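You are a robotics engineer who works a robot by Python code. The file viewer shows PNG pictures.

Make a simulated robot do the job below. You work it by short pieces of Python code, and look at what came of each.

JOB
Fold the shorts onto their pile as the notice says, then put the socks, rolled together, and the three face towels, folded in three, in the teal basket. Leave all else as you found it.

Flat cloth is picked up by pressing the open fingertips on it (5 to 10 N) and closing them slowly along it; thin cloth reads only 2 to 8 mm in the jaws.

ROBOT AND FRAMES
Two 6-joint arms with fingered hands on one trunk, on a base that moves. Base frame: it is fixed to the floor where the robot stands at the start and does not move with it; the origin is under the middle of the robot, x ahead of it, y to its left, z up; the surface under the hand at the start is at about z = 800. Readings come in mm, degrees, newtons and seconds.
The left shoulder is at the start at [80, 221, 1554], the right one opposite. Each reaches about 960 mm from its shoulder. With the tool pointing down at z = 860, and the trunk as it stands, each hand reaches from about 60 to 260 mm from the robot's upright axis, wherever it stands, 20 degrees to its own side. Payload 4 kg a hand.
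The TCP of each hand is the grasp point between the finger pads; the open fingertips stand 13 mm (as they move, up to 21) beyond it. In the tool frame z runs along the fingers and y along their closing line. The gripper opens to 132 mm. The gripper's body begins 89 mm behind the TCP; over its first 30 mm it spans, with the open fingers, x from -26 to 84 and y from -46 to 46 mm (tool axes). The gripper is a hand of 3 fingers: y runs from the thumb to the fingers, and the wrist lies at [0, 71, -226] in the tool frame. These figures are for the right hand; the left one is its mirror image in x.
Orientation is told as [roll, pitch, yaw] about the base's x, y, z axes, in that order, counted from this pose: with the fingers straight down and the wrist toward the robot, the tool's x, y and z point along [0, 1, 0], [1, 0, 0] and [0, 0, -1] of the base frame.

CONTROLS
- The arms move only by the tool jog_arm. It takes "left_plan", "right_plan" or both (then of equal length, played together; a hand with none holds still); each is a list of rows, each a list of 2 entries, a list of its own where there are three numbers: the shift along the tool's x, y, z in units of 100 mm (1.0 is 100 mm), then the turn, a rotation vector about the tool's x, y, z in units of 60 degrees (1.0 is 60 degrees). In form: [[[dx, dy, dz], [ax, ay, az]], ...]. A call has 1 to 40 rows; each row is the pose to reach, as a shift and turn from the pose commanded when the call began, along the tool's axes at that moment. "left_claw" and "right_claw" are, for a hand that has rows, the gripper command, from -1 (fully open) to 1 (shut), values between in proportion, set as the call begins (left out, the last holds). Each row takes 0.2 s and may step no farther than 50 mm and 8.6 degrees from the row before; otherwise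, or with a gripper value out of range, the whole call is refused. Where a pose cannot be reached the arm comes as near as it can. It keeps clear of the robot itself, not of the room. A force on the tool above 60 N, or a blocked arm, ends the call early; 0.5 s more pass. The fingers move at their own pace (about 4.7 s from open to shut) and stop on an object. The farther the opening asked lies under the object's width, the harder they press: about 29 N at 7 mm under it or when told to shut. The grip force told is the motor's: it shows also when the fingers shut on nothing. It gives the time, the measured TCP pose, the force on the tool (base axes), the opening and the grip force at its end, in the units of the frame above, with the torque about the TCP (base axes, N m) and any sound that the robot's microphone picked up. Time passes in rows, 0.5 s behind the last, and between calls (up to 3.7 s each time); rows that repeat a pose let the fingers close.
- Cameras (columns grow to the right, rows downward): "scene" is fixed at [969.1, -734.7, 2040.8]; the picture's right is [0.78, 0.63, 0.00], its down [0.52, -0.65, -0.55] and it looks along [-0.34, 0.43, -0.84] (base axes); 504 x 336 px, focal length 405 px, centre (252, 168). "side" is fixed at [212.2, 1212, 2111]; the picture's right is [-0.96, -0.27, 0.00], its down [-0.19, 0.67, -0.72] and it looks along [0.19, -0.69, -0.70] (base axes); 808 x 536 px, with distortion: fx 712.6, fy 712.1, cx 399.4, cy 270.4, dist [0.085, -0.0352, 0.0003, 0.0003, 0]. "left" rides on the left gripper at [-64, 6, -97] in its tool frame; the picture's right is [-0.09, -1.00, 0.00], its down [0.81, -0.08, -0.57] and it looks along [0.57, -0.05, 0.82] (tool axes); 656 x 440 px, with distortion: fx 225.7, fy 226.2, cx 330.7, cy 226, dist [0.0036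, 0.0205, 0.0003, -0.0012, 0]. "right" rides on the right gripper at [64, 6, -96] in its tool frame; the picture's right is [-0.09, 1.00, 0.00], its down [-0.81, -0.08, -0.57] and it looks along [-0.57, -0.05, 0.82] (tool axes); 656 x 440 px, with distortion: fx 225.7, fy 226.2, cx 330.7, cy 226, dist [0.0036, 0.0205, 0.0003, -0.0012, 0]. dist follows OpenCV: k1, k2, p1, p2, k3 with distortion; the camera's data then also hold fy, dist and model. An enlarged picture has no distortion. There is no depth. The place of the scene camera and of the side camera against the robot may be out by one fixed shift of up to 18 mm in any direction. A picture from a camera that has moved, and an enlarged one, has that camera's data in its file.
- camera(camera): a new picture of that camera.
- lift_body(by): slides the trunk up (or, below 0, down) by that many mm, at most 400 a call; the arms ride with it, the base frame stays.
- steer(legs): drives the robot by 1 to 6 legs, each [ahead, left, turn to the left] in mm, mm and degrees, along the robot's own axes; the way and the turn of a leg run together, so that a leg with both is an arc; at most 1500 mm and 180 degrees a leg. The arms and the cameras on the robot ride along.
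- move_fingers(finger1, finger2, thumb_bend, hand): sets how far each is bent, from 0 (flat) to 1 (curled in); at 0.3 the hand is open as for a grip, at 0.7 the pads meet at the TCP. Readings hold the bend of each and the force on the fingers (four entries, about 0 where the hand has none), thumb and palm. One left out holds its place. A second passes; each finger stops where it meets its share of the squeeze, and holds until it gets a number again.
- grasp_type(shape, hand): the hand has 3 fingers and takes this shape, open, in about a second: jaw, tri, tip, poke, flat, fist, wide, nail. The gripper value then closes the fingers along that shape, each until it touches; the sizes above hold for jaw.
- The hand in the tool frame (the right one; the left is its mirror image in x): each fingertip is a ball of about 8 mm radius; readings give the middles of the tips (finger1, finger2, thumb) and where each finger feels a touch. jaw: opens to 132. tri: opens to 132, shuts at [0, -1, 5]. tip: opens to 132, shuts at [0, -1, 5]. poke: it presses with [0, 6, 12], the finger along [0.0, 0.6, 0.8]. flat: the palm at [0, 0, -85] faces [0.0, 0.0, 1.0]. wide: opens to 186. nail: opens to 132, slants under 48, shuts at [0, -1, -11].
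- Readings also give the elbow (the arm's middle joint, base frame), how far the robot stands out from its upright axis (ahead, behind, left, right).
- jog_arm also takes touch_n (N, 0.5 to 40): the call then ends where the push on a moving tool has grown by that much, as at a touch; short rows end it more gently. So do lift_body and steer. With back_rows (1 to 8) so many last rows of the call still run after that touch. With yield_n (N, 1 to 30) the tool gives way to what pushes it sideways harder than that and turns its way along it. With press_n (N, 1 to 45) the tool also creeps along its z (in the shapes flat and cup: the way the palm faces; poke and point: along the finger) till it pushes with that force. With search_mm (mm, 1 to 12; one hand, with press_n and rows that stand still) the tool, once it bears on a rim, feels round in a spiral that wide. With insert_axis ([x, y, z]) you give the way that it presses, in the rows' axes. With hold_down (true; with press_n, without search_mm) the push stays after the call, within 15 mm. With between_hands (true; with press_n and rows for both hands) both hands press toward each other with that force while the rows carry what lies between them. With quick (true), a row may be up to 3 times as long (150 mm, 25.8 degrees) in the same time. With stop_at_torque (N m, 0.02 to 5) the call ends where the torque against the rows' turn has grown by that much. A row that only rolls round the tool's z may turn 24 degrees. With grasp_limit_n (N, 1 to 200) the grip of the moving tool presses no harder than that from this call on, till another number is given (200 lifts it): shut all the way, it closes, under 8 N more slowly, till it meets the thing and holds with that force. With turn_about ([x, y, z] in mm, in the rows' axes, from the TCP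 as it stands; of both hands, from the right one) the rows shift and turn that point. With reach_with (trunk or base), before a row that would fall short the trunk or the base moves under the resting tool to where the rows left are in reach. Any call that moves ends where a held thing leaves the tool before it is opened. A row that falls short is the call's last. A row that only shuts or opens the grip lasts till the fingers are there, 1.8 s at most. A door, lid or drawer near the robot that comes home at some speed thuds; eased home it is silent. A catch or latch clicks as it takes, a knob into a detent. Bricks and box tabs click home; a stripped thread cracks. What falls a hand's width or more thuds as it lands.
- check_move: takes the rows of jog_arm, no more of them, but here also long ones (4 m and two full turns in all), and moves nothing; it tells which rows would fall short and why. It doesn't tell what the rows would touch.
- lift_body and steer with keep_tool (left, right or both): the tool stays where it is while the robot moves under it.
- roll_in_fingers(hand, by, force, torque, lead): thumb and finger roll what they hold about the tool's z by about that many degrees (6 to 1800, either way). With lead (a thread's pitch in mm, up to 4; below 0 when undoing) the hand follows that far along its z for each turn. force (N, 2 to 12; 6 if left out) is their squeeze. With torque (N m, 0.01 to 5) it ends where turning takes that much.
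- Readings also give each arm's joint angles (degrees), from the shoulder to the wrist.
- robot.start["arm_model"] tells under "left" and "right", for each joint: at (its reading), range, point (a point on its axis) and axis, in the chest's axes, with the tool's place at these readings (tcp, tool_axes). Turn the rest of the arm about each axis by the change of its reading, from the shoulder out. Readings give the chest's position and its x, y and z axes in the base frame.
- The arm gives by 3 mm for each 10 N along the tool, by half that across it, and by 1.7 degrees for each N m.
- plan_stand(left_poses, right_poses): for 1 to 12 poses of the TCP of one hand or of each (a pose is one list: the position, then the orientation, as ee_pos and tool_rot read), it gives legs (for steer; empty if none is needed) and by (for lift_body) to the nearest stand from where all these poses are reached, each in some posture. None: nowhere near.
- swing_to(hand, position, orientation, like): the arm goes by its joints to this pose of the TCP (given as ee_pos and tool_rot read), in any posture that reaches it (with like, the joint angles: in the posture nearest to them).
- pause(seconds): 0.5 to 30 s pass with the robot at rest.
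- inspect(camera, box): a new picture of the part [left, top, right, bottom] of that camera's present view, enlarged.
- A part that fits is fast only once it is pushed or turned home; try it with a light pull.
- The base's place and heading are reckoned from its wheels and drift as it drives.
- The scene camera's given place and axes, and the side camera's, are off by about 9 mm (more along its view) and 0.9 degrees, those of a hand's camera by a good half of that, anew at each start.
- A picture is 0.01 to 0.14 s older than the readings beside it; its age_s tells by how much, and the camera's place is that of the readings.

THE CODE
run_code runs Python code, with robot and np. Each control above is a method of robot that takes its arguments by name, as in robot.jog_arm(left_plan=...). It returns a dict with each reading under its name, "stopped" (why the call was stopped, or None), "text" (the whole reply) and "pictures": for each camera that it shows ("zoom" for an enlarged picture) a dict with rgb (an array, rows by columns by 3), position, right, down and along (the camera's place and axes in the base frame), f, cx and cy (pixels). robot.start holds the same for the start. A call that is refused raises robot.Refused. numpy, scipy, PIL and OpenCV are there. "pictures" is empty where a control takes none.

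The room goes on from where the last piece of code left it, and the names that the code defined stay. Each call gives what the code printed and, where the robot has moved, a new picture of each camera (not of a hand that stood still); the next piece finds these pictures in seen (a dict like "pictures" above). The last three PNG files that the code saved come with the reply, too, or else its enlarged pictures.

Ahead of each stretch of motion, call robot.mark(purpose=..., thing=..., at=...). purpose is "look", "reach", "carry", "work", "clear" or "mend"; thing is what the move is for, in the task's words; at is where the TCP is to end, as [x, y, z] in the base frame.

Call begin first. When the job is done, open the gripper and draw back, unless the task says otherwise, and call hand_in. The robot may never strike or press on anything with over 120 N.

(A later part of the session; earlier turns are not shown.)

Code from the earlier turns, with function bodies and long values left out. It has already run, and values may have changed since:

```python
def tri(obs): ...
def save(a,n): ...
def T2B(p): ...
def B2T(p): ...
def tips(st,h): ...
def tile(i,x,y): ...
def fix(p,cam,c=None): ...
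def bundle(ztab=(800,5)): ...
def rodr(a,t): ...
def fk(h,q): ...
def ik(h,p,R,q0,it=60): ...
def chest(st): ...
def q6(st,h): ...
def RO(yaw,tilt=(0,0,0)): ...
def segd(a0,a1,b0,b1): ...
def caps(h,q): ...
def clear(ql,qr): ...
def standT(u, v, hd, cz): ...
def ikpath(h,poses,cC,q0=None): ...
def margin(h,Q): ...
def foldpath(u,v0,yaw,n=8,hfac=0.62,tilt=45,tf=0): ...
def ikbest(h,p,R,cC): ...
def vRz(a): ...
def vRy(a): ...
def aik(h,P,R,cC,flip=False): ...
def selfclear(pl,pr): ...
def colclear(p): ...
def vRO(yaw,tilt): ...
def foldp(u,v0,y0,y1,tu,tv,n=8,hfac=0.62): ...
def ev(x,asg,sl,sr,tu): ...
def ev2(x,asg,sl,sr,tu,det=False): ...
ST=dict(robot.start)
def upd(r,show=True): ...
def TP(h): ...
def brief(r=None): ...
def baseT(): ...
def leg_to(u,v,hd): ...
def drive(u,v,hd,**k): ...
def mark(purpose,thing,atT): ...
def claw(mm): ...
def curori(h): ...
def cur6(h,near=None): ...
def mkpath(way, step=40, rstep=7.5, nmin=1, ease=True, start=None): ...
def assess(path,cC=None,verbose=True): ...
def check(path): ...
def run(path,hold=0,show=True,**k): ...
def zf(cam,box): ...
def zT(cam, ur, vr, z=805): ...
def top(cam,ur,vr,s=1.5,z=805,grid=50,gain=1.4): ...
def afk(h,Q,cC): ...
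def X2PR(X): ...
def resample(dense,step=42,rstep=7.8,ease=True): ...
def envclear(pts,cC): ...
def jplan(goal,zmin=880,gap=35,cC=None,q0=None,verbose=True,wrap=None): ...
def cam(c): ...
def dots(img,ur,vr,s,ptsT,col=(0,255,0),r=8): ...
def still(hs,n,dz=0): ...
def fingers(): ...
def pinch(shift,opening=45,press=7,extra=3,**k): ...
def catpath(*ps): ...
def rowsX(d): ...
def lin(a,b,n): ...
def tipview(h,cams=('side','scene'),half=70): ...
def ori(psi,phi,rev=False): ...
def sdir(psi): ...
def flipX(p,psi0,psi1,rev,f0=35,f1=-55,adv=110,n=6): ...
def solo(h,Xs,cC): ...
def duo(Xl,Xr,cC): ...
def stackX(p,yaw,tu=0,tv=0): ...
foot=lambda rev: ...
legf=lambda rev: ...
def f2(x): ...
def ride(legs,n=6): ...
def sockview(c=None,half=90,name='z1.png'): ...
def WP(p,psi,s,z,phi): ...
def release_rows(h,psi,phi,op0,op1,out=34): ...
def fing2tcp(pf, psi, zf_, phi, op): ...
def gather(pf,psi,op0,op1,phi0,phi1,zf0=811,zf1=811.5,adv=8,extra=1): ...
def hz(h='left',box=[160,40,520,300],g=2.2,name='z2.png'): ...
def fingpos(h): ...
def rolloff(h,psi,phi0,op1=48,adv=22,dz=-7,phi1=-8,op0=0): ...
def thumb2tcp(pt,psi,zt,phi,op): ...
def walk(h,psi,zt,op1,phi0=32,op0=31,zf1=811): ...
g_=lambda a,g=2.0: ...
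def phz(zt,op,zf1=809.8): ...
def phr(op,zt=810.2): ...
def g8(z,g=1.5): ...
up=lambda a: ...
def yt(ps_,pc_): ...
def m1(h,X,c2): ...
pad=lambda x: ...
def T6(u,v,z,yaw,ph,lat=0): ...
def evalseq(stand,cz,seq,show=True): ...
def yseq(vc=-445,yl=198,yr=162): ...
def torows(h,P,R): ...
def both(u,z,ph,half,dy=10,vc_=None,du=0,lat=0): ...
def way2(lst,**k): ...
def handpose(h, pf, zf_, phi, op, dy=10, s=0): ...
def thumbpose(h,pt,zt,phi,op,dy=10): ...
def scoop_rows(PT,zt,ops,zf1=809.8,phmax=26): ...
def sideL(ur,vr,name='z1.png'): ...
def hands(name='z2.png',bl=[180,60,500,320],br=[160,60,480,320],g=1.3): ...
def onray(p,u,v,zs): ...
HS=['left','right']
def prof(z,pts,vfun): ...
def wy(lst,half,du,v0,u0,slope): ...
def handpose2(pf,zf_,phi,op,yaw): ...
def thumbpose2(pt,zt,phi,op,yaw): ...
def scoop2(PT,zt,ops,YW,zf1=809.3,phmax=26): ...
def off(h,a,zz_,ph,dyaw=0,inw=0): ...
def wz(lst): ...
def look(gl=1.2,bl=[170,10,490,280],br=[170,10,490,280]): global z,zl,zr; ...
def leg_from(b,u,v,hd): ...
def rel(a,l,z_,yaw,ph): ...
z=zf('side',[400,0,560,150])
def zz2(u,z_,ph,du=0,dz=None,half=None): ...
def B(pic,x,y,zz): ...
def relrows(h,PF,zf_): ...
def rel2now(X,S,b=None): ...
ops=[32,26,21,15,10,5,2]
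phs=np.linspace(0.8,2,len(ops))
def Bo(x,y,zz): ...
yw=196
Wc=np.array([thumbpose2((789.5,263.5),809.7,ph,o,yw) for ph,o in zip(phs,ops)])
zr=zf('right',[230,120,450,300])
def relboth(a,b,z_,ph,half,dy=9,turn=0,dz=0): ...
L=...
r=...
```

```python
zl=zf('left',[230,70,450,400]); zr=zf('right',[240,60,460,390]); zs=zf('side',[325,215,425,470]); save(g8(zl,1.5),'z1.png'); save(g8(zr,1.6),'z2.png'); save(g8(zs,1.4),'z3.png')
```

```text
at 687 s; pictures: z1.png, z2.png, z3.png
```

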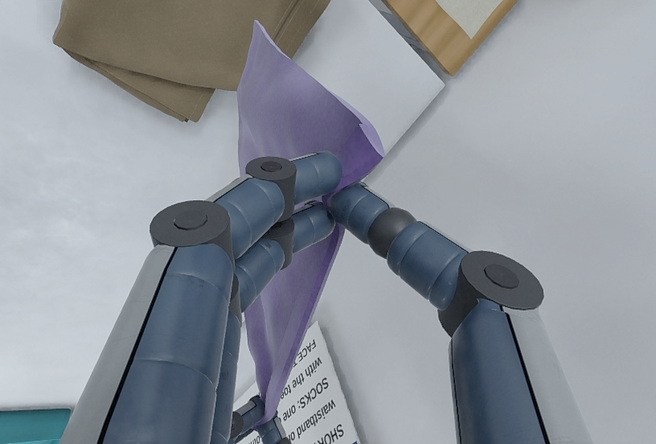

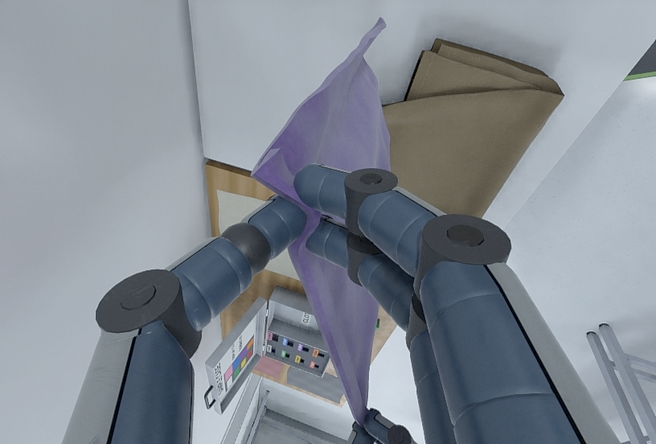

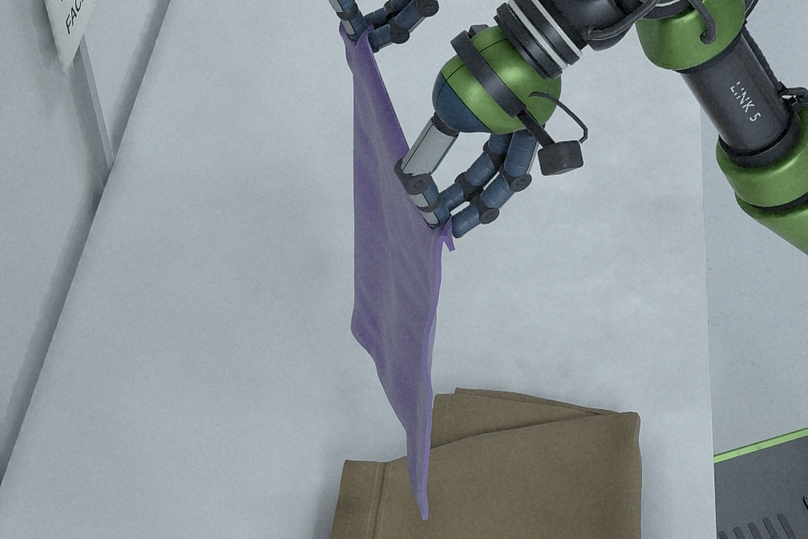

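```python
def shifted(pic,offT):
    q=dict(pic); q['position']=np.array(pic['position'])+T2B(offT); return q
tl=B2T(tips(ST,'left')); tr=B2T(tips(ST,'right')); print(tl.round(0),tr.round(0))
for nm,xy,t in (('L f1',(459,230),tl[0]),('R thumb',(352,31),tr[2])): print(nm,B(zs,*xy,t[2]),t.round(0))
zs2=shifted(zs,[33,-18,0])
for nm,a,b in (('L bottom',(zl,256,20),(zs2,425,519)),('R bottom',(zr,382,19),(zs2,351,330))):
    X,e=tri([a,b]); X=B2T(X); print(nm,X.round(0),np.round(e,1),'rel',rel2now(list(X)+[0,0,0],baseT(),(0,0,0))[:3].round(0))
zc=zf('scene',[320,0,380,105]); save(g8(zc,1.4),'z2.png')
```

```text
[[ 519.  427. 1291.]
 [ 532.  407. 1292.]
 [ 535.  423. 1298.]] [[ 604.  213. 1293.]
 [ 598.  235. 1294.]
 [ 614.  227. 1299.]]
L f1 [ 485.  440. 1291.] [ 519.  427. 1291.]
R thumb [ 589.  242. 1299.] [ 614.  227. 1299.]
L bottom [545. 443. 934.] [1.3 1.3] rel [553. 121. 934.]
R bottom [636. 209. 888.] [10.1 10.1] rel [ 551. -130.  888.]
at 688 s; pictures: z2.png
```

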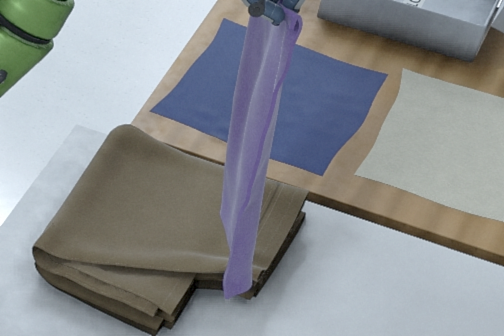

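```python
zl=zf('left',[240,60,360,150]); zr=zf('right',[340,50,460,140]); zs=zf('side',[335,345,405,470]); zc=zf('scene',[325,60,375,100])
a=np.hstack([g8(zl,1.5),g8(zr,1.5)]); save(a,'z1.png'); save(g8(zs,1.4),'z2.png'); save(g8(zc,1.4),'z3.png')
```

```text
at 688 s; pictures: z1.png, z2.png, z3.png
```

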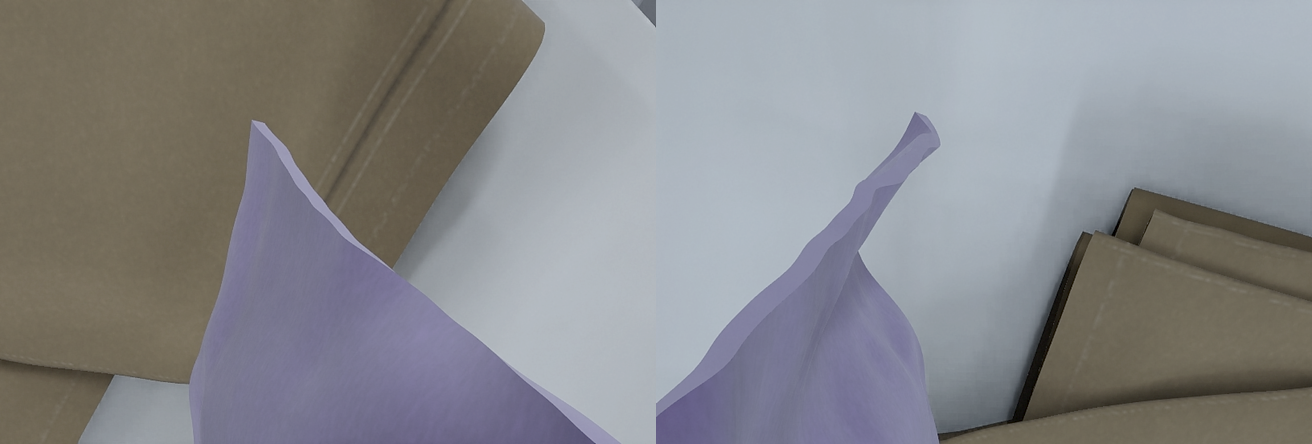

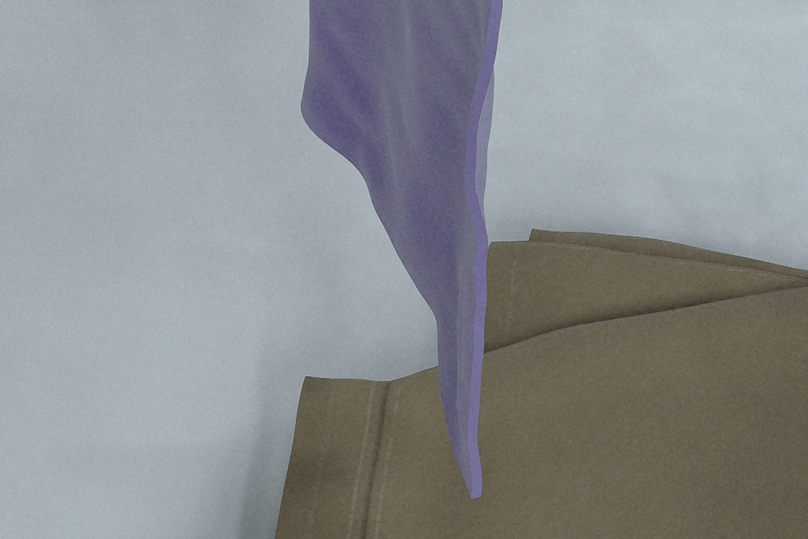

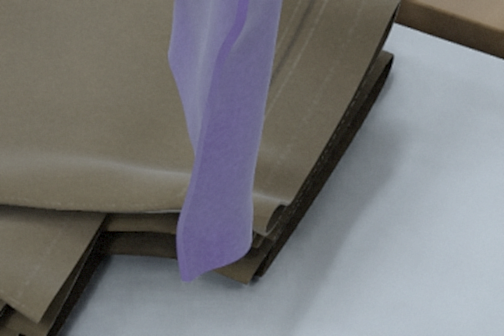

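```python
zsL=shifted(zs,[34,-14,0]); zcR=shifted(zc,[30,-18,0])
for nm,a,b in (('L bottom',(zl,256,121),(zsL,476,497)),('R bottom',(zr,918-656,113),(zcR,188,281))):
    X,e=tri([a,b]); X=B2T(X); print(nm,X.round(0),np.round(e,1),'rel',rel2now(list(X)+[0,0,0],baseT(),(0,0,0))[:3].round(0))
X,e=tri([(zs,303,112),(zc,250,250)]); print(B2T(X).round(0),e)
ride([leg_to(-212,-1012,0)])
```

```text
L bottom [544. 442. 927.] [0.9 0.9] rel [551. 121. 927.]
R bottom [627. 201. 938.] [0.3 0.3] rel [ 540. -134.  938.]
[613. 260. 929.] [0.19623271440479445, 0.1962327144048918]
[ 58. -69.  18.] [[526.0, 194.0, 1298.0], [591.0, -6.0, 1299.0]] [[222.0, 252.0], [379.0, -233.0], [334.0, 21.0]]
[  28. -264.   14.] [[512.0, -31.0, 1298.0], [564.0, -234.0, 1299.0]] [[212.0, 47.0], [338.0, -447.0], [309.0, -192.0]]
[ -14. -456.   11.] [[483.0, -254.0, 1298.0], [523.0, -460.0, 1299.0]] [[188.0, -158.0], [284.0, -659.0], [271.0, -402.0]]
[ -68. -646.    7.] [[441.0, -475.0, 1298.0], [467.0, -683.0, 1299.0]] [[153.0, -361.0], [216.0, -867.0], [219.0, -609.0]]
[-135. -831.    4.] [[385.0, -693.0, 1298.0], [398.0, -902.0, 1299.0]] [[104.0, -561.0], [136.0, -1070.0], [155.0, -813.0]]
[ -212. -1012.     0.] [[315.0, -907.0, 1298.0], [315.0, -1117.0, 1299.0]] [[43.0, -757.0], [43.0, -1267.0], [78.0, -1012.0]]
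at 688 s; pictures: none, as the robot has not moved
```

```python
mark('carry','purple face towel',[315,-1012,1298])
r=drive(-212,-1012,0)
look(bl=[170,10,490,280],br=[170,10,490,280])
```

```text
t=694.2 stopped=None
  left T=[ 288.8 -885.3 1299.1] rpy=[   3.   18. -170.] F=[-0.7 -3.4 -0.9] open=0.0 gf=29.6 q=[ -22.   14.  136.  -24.  -94. -162.]
  right T=[  288.7 -1095.2  1299.7] rpy=[ -3.  18. 170.] F=[-0.2  2.6 -1.5] open=0.0 gf=28.9 q=[ -22.   14.  135.  -24.  -94. -162.]
  base T=[-240. -987.] hd=-0.2 cz=1573
at 695 s; pictures: scene, right, left, side, z1.png, z2.png, z3.png
```

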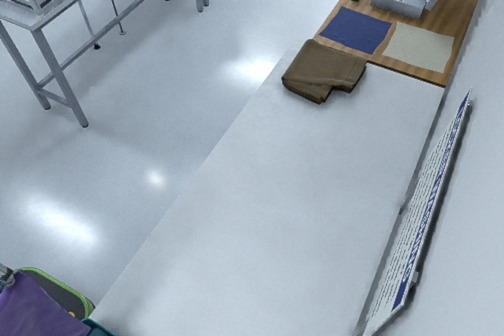

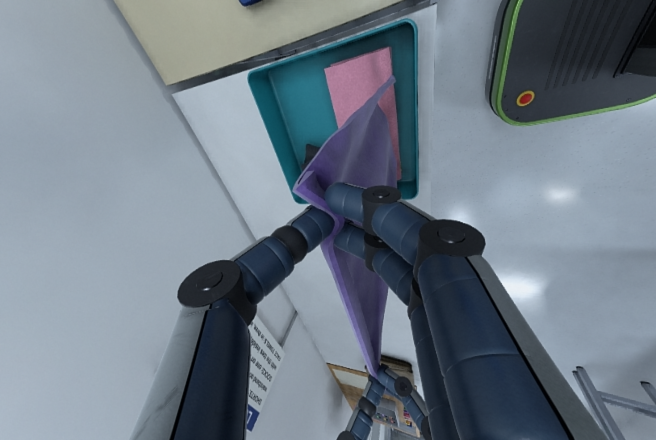

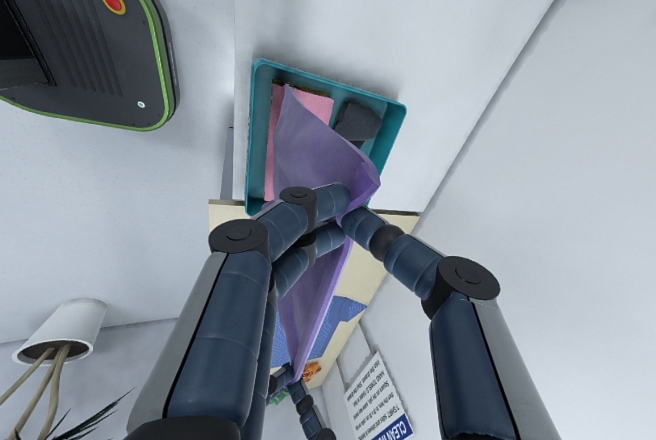

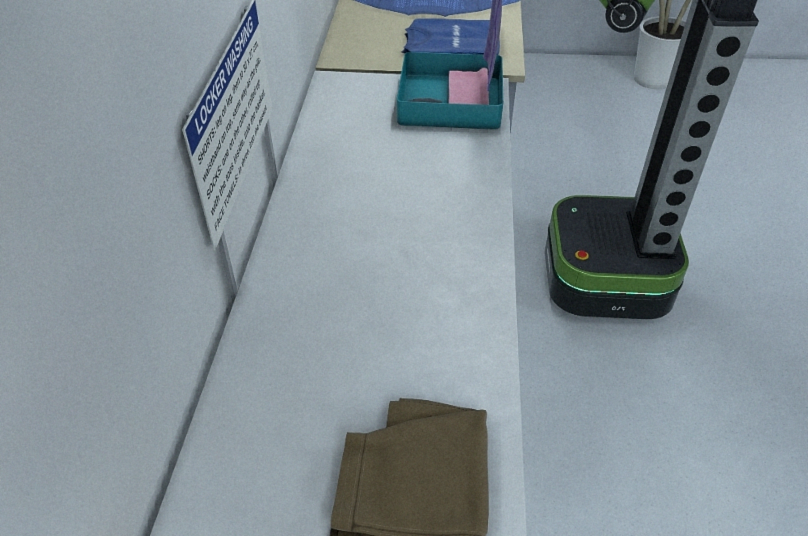

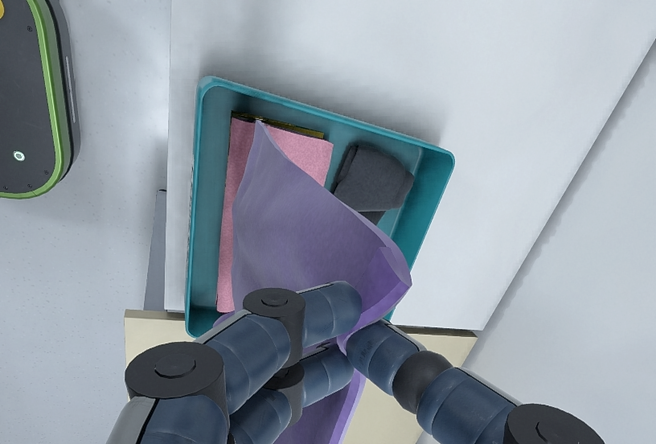

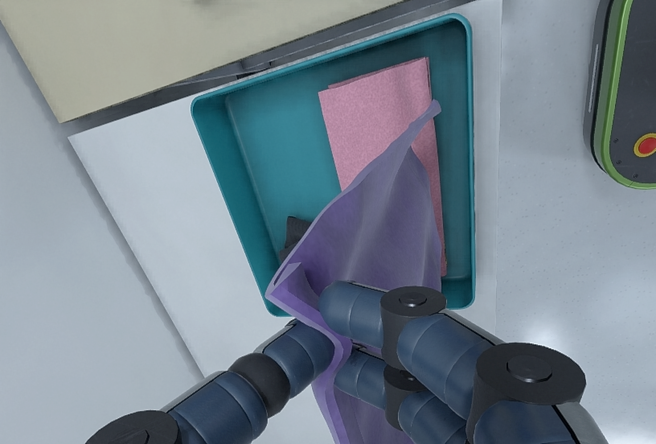

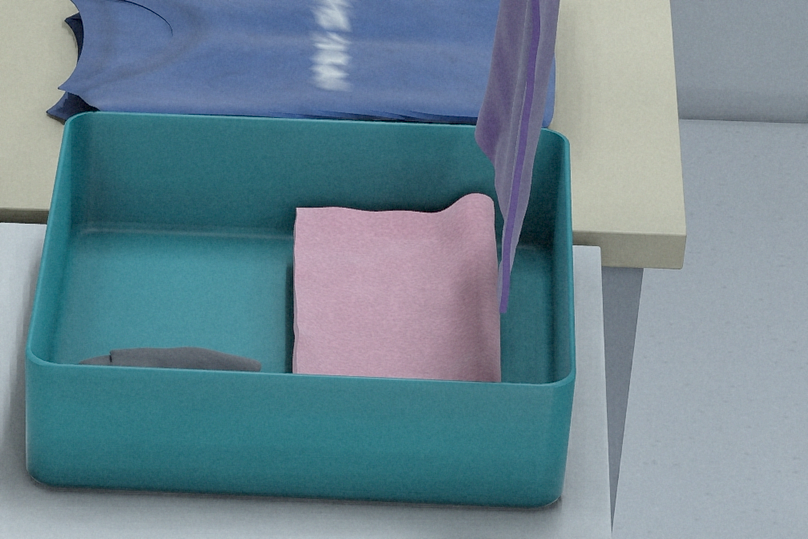

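```python
zl=zf('left',[245,60,365,140]); zr=zf('right',[310,30,430,110]); zs=zf('side',[455,20,525,110])
save(g8(zl,1.4),'z1.png'); save(g8(zr,1.4),'z2.png'); save(g8(zs,1.4),'z3.png')
```

```text
at 696 s; pictures: z1.png, z2.png, z3.png
```

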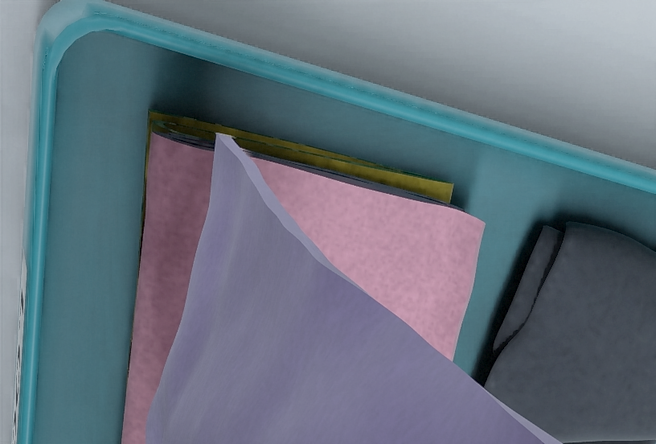

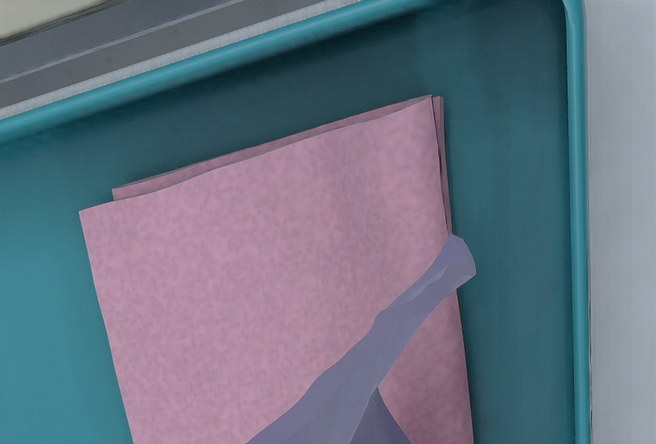

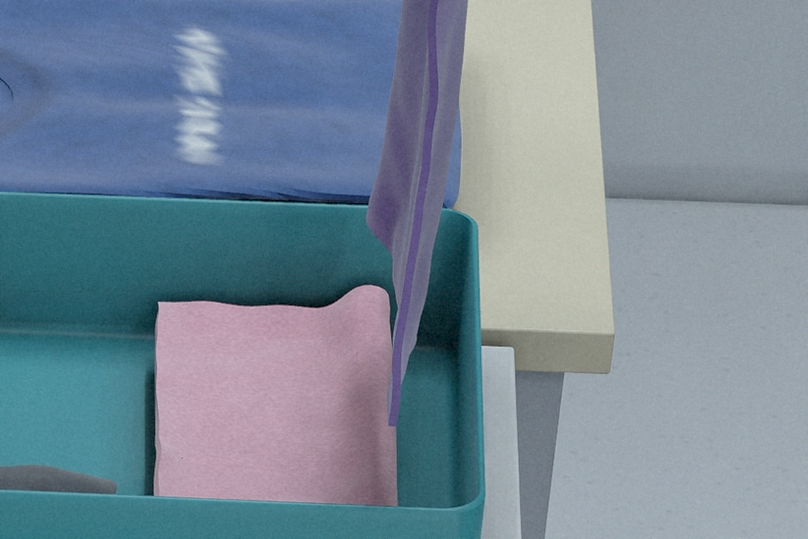

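```python
print('nearL',B(zl,154,135,845),'farL',B(zl,485,223,841),'nearR',B(zr,431,97,856),'farR',B(zr,80,212,839))
print('hang L',B(zl,221,134,928),'hang R',B(zr,455,236,938))
print('side farR',B(zs,159,303,839),'nearR',B(zs,385,292,856),'hang L',B(zs,393,425,928))
print('rim L',[B(zl,x,y,900) for x,y in [(300,70),(600,175),(42,200),(28,400)]],'rim R',[B(zr,x,y,900) for x,y in [(100,105),(400,20),(578,100),(578,400)]])
```

```text
nearL [ 303. -882.  845.] farL [ 437. -884.  841.] nearR [  306. -1155.   856.] farR [  440. -1154.   839.]
hang L [ 313. -868.  928.] hang R [  293. -1122.   938.]
side farR [  453. -1153.   839.] nearR [  323. -1145.   856.] hang L [ 324. -873.  928.]
rim L [array([ 341., -847.,  900.]), array([ 455., -853.,  900.]), array([ 263., -902.,  900.]), array([ 261., -967.,  900.])] rim R [array([  403., -1181.,   900.]), array([  307., -1176.,   900.]), array([  259., -1144.,   900.]), array([  263., -1063.,   900.])]
at 696 s; pictures: none, as the robot has not moved
```

```python
vb=-1015; HALF=104.8; DZ=0
seqz=[(295,1227,18),(298,1213,18),(325,1195,17),(415,1100,12),(387,1090,8),(347,1048,2),(315,1003,-3),(302,980,-6),(331,954,-10),(393,887,-18),(437,873,-6)]
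evalseq(tuple(baseT()),1495,[(str(s),*zz2(*s)) for s in seqz])
p=mkpath(wz([(295,1305,18)]),step=8); r=check(p); ok='every row' in r['text']; print(ok)
if ok:
    mark('carry','purple face towel',[295,vb,1228]); r=run(p)
    r=upd(robot.lift_body(by=-77))
```

```text
(295, 1227, 18) L  12(J6) R   7(J6) gap  67 col 151 env 277 [ -26.   17.  132.  -27.  -95. -160.] [ -18.   15.  135.  -20.  -94. -165.]
(298, 1213, 18) L  13(J6) R   8(J6) gap  67 col 146 env 274 [ -25.   15.  131.  -27.  -92. -159.] [ -17.   13.  134.  -20.  -91. -164.]
(325, 1195, 17) L  14(J6) R   9(J6) gap  67 col 152 env 275 [ -24.   16.  125.  -25.  -88. -158.] [ -16.   14.  128.  -19.  -88. -163.]
(415, 1100, 12) L  17(J6) R  12(J6) gap  67 col 172 env 180 [ -18.   21.  100.  -21.  -73. -155.] [ -12.   20.  103.  -16.  -72. -160.]
(387, 1090, 8) L  17(J6) R  11(J6) gap  67 col 166 env 170 [ -19.   19.  102.  -20.  -78. -155.] [ -13.   18.  105.  -15.  -77. -161.]
(347, 1048, 2) L  18(J6) R  12(J6) gap  67 col 152 env 128 [ -20.   15.  103.  -19.  -80. -154.] [ -13.   13.  105.  -15.  -79. -160.]
(315, 1003, -3) L  19(J6) R  13(J6) gap  67 col 140 env  83 [ -20.   12.  101.  -18.  -79. -153.] [ -14.   10.  103.  -14.  -78. -159.]
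(302, 980, -6) L  20(J6) R  13(J6) gap  67 col 137 env  60 [ -20.   11.   98.  -17.  -79. -152.] [ -14.    9.  101.  -13.  -78. -159.]
(331, 954, -10) L  19(J6) R  13(J6) gap  67 col 157 env  34 [ -18.   17.   86.  -15.  -77. -153.] [ -12.   15.   89.  -12.  -76. -159.]
(393, 887, -18) L  17(J3) R  13(J6) gap  67 col 210 env -18 [ -15.   34.   48.  -13.  -63. -153.] [ -10.   32.   52.  -11.  -64. -159.]
(437, 873, -6) L  14(J3) R  18(J6) gap  67 col 209 env -19 [ -15.   34.   44.  -19.  -49. -147.] [ -10.   32.   49.  -15.  -49. -154.]
every row is in reach
left fingertips at the last pose, as now bent (base frame): [[444.0, -833.0, 1298.0], [453.0, -856.0, 1299.0], [459.0, -841.0, 1304.0]]
right fingertips at the last pose, as now bent (base frame): [[485.0, -1062.0, 1298.0], [483.0, -1038.0, 1299.0], [496.0, -1050.0, 1305.0]]
True
t=697.3 stopped=None
  left T=[ 295.7 -910.6 1305.1] rpy=[   3.   18. -170.] F=[-0.9 -2.5 -1.1] open=0.0 gf=29.4 q=[ -25.   16.  133.  -27.  -95. -160.]
  right T=[  295.1 -1119.4  1305.1] rpy=[ -3.  18. 170.] F=[-0.2  2.3 -1.3] open=0.0 gf=29.1 q=[ -18.   15.  136.  -21.  -95. -165.]
  base T=[-240. -987.] hd=-0.2 cz=1573
  left joints allow a turn about the tool's z of: [10.0, -50.0] | right joints allow a turn about the tool's z of: [50.0, -10.0]
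t=699.0 stopped=None
  left T=[ 295.  -910.2 1228.1] rpy=[   3.   18. -170.] F=[-0.8 -2.3 -0.9] open=0.0 gf=29.1 q=[ -25.   16.  133.  -27.  -95. -161.]
  right T=[  295.3 -1119.1  1228.6] rpy=[ -3.  18. 170.] F=[ 0.   2.3 -0.9] open=0.0 gf=29.1 q=[ -18.   15.  136.  -21.  -95. -165.]
  base T=[-240. -987.] hd=-0.2 cz=1495
at 699 s; pictures: scene, right, left, side
```

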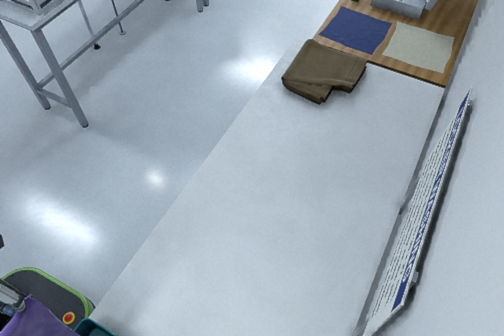

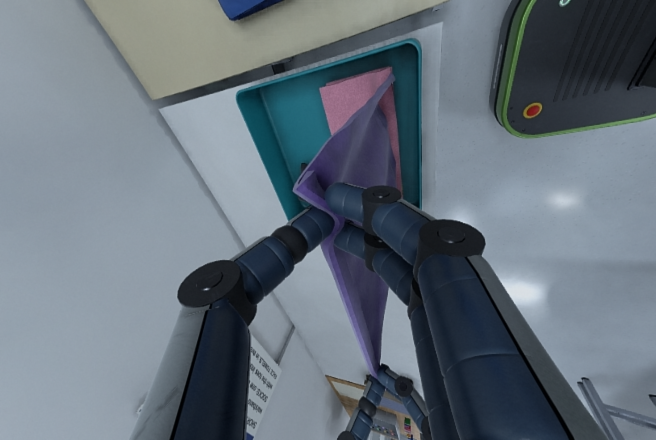

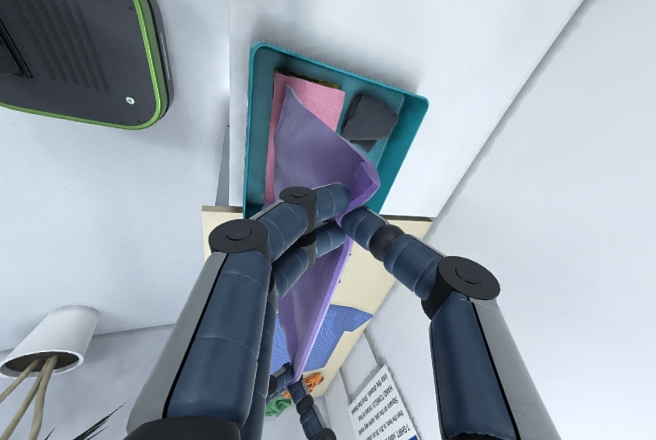

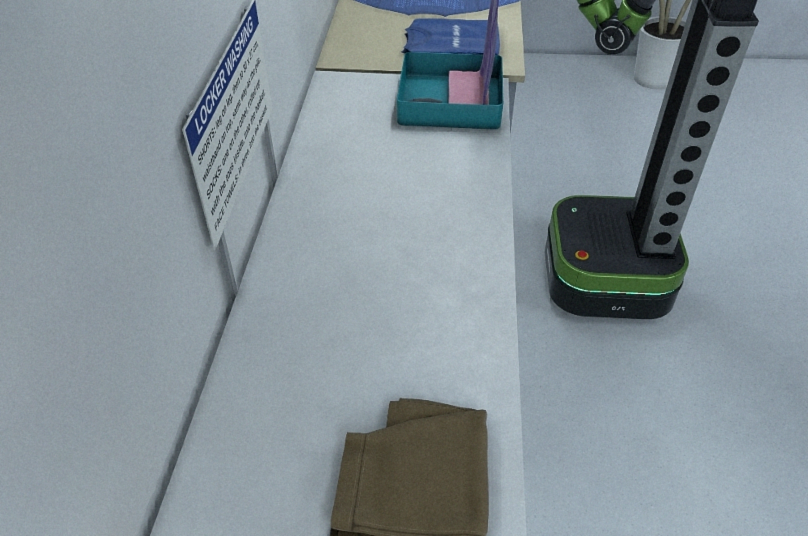

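```python
zl=zf('left',[235,55,375,205]); zr=zf('right',[305,45,445,195]); zs=zf('side',[455,40,515,110])
save(g8(zl,1.4),'z1.png'); save(g8(zr,1.4),'z2.png'); save(g8(zs,1.4),'z3.png')
```

```text
at 700 s; pictures: z1.png, z2.png, z3.png
```

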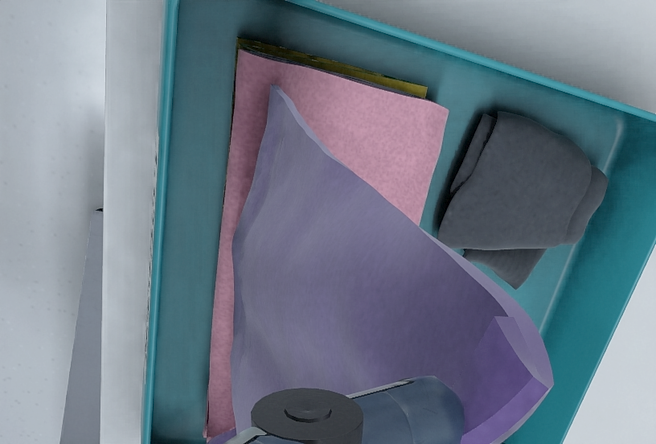

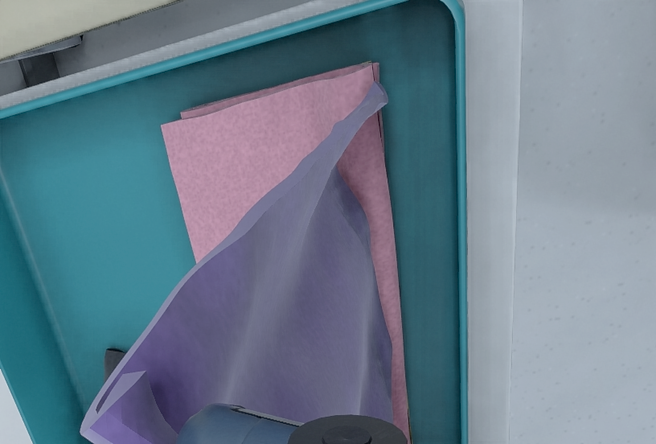

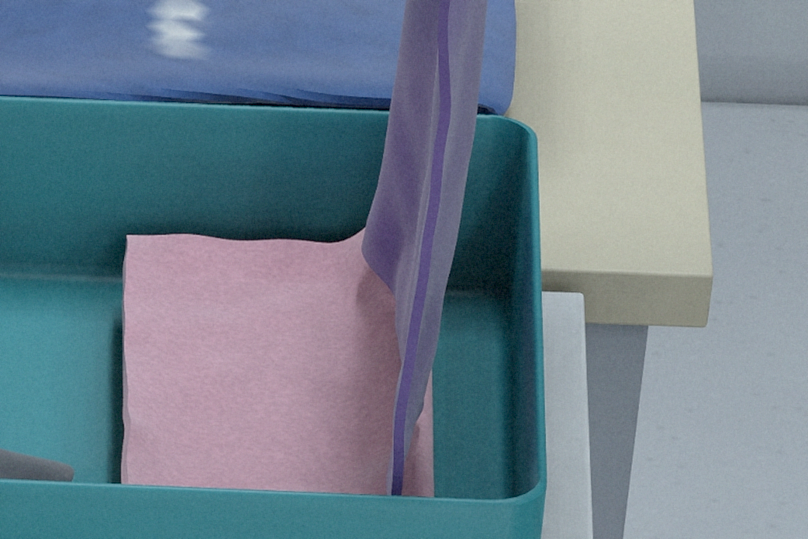

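```python
print('L',[B(zl,x,y,858) for x,y in [(274,85),(264,140),(250,190),(233,240),(232,330),(236,425)]])
print('R',[B(zr,x,y,z_) for x,y,z_ in [(377,82,867),(337,167,862),(365,215,860),(375,290,859),(388,370,858)]])
print('stack',B(zl,238,52,845),B(zl,448,109,841),B(zr,373,62,856),B(zr,161,125,839),[B(zl,x,y,843) for x,y in [(222,220),(210,380)]])
```

```text
L [array([ 322., -893.,  858.]), array([ 320., -922.,  858.]), array([ 315., -951.,  858.]), array([ 308., -983.,  858.]), array([  313., -1044.,   858.]), array([  324., -1120.,   858.])]
R [array([  302., -1147.,   867.]), array([  329., -1110.,   862.]), array([  317., -1081.,   860.]), array([  316., -1034.,   859.]), array([ 313., -977.,  858.])]
stack [ 302. -882.  845.] [ 437. -883.  841.] [  304. -1156.   856.] [  440. -1154.   839.] [array([ 302., -976.,  843.]), array([  304., -1091.,   843.])]
at 700 s; pictures: none, as the robot has not moved
```

```python
mark('work','purple face towel',[420,vb,1092])
p=mkpath(wz([(292,1213,18),(321,1193,17),(420,1092,12)]),step=15); r=check(p); ok='every row' in r['text']; print(ok)
if ok: r=run(p,hold=2); look(bl=[190,20,450,230],br=[240,10,500,220])
```

```text
every row is in reach
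left fingertips at the last pose, as now bent (base frame): [[567.0, -812.0, 1085.0], [575.0, -834.0, 1086.0], [582.0, -819.0, 1090.0]]
right fingertips at the last pose, as now bent (base frame): [[607.0, -1041.0, 1085.0], [605.0, -1017.0, 1085.0], [619.0, -1029.0, 1090.0]]
True
t=703.4 stopped=None
  left T=[ 419.8 -910.1 1090.8] rpy=[   2.   12. -171.] F=[-0.4 -2.9 -0.6] open=0.0 gf=29.3 q=[ -18.   21.   99.  -20.  -72. -155.]
  right T=[  419.7 -1119.5  1090.9] rpy=[ -2.  12. 171.] F=[-0.4  2.8 -1.1] open=0.0 gf=29.1 q=[ -13.   20.  102.  -16.  -72. -160.]
  base T=[-240. -987.] hd=-0.2 cz=1495
  left joints allow a turn about the tool's z of: [10.0, -80.0] | right joints allow a turn about the tool's z of: [80.0, -10.0]
at 704 s; pictures: scene, right, left, side, z1.png, z2.png, z3.png
```

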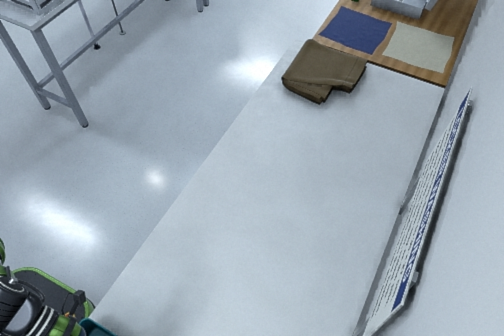

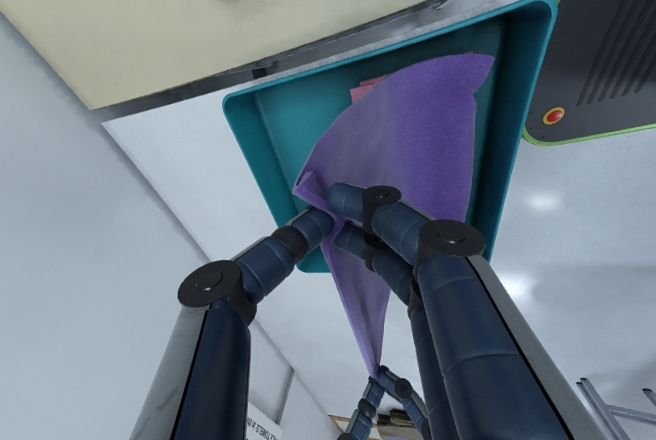

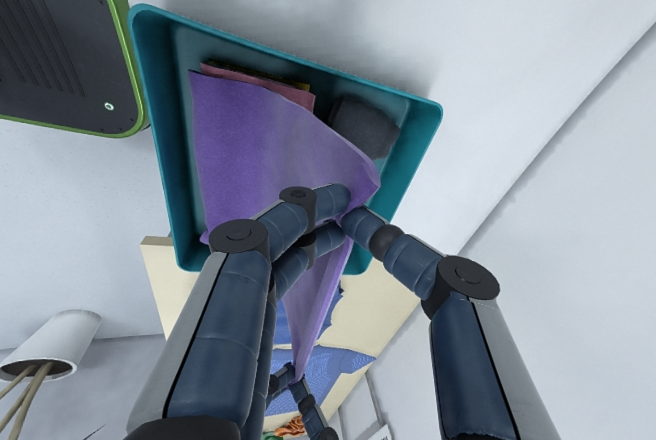

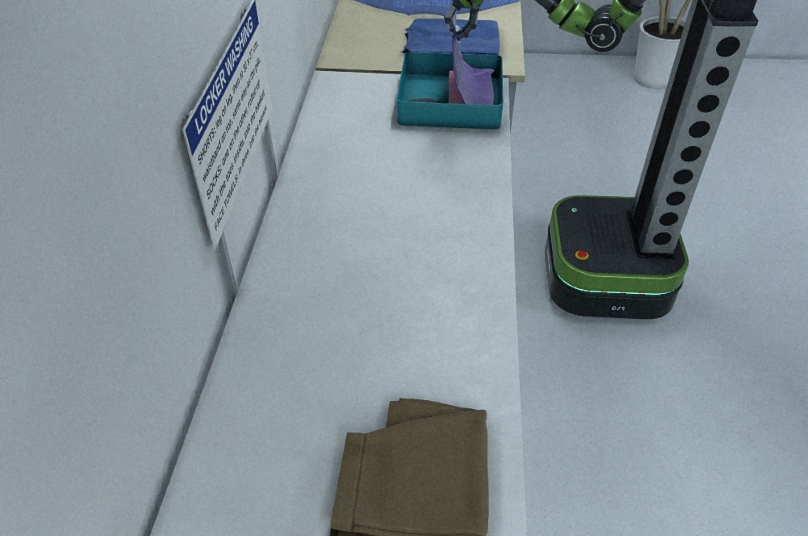

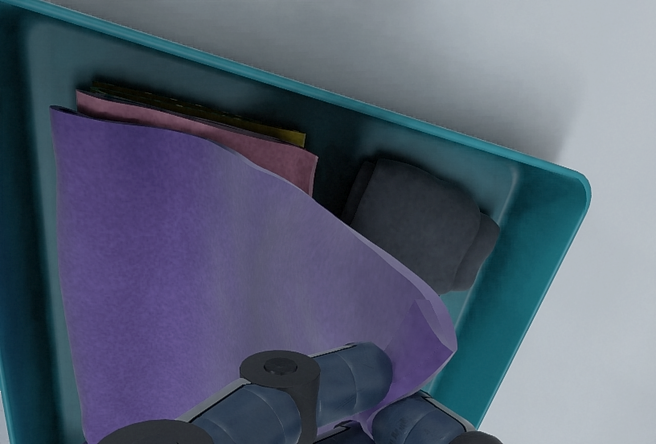

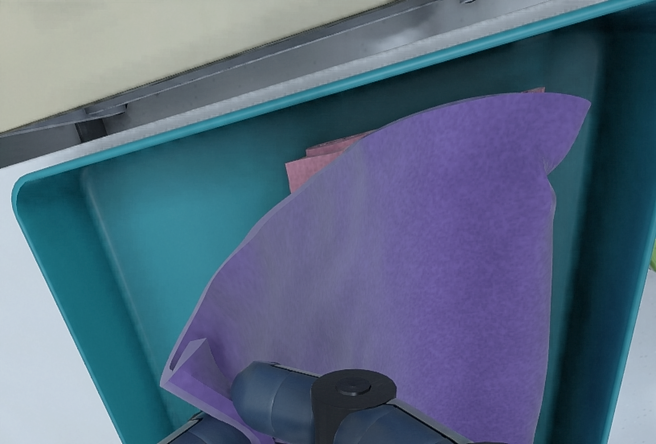

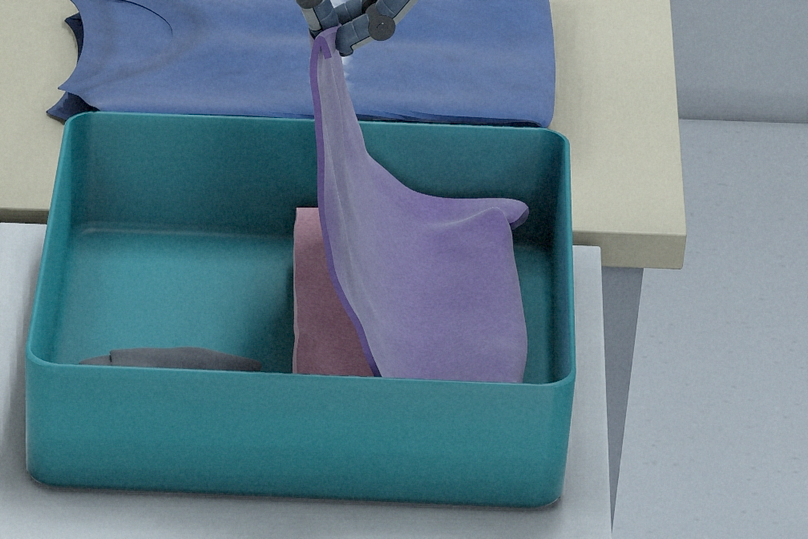

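```python
print('L',[B(zl,x,y,845) for x,y in [(51,106),(58,200),(61,280),(82,410)]], 'pink',B(zl,77,91,845))
print('R',[B(zr,x,y,z_) for x,y,z_ in [(590,100,855),(547,175,852),(553,210,846),(550,320,844),(540,430,844)]],'pink',B(zr,545,89,856))
print('S',[B(z,x,y,z_) for x,y,z_ in [(528,210,855),(511,228,850),(525,330,844),(523,378,844)]])
a=zf('right',[420,30,520,130]); b=zf('side',[465,55,510,95]); save(g8(a,1.6),'z1.png'); save(g8(b,1.5),'z2.png')
```

```text
L [array([ 291., -891.,  845.]), array([ 290., -938.,  845.]), array([ 287., -987.,  845.]), array([  293., -1088.,   845.])] pink [ 304. -881.  845.]
R [array([  284., -1145.,   855.]), array([  300., -1115.,   852.]), array([  293., -1095.,   846.]), array([  289., -1027.,   844.]), array([ 288., -940.,  844.])] pink [  305. -1155.   856.]
S [array([  297., -1135.,   855.]), array([  308., -1119.,   850.]), array([ 299., -998.,  844.]), array([ 301., -939.,  844.])]
at 704 s; pictures: z1.png, z2.png
```

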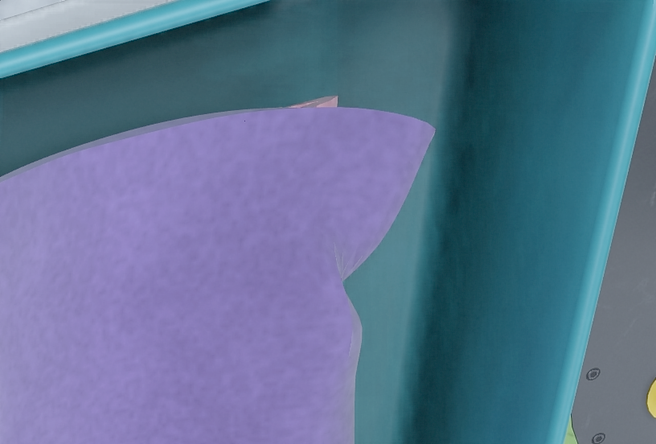

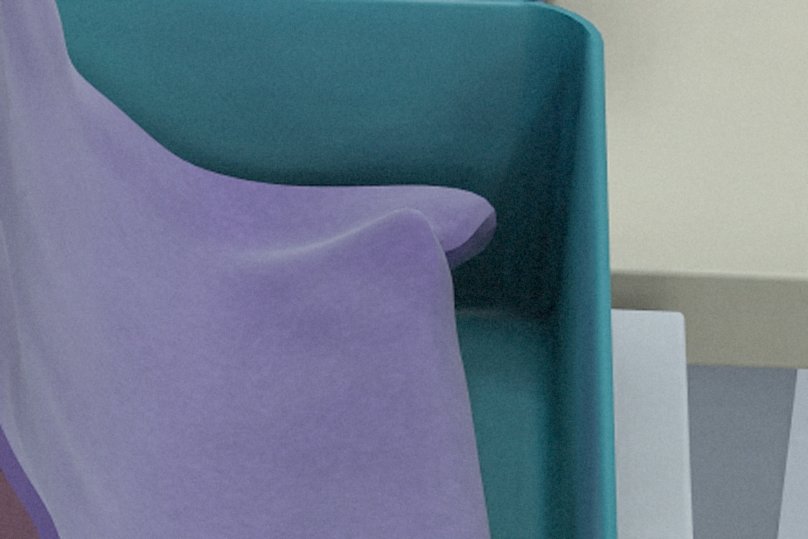

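```python
mark('mend','purple face towel',[434,vb,1152])
p=mkpath(wz([(424,1125,12),(434,1152,12)]),step=12); r=check(p); ok='every row' in r['text']; print(ok)
if ok: r=run(p,hold=2); look(bl=[190,20,450,230],br=[240,10,500,220])
```

```text
every row is in reach
left fingertips at the last pose, as now bent (base frame): [[580.0, -810.0, 1146.0], [588.0, -832.0, 1147.0], [596.0, -817.0, 1151.0]]
right fingertips at the last pose, as now bent (base frame): [[621.0, -1039.0, 1146.0], [619.0, -1015.0, 1146.0], [632.0, -1026.0, 1151.0]]
True
t=705.9 stopped=None
  left T=[ 433.7 -910.7 1152.7] rpy=[   2.   12. -171.] F=[-1.1 -2.7 -1.5] open=0.0 gf=28.7 q=[ -18.   27.  101.  -20.  -80. -158.]
  right T=[  433.9 -1119.7  1152. ] rpy=[ -2.  12. 171.] F=[-0.9  2.6 -1.2] open=0.0 gf=28.7 q=[ -12.   26.  104.  -16.  -79. -162.]
  base T=[-240. -987.] hd=-0.2 cz=1495
  left joints allow a turn about the tool's z of: [10.0, -70.0] | right joints allow a turn about the tool's z of: [80.0, -10.0]
at 707 s; pictures: scene, right, left, side, z1.png, z2.png, z3.png
```

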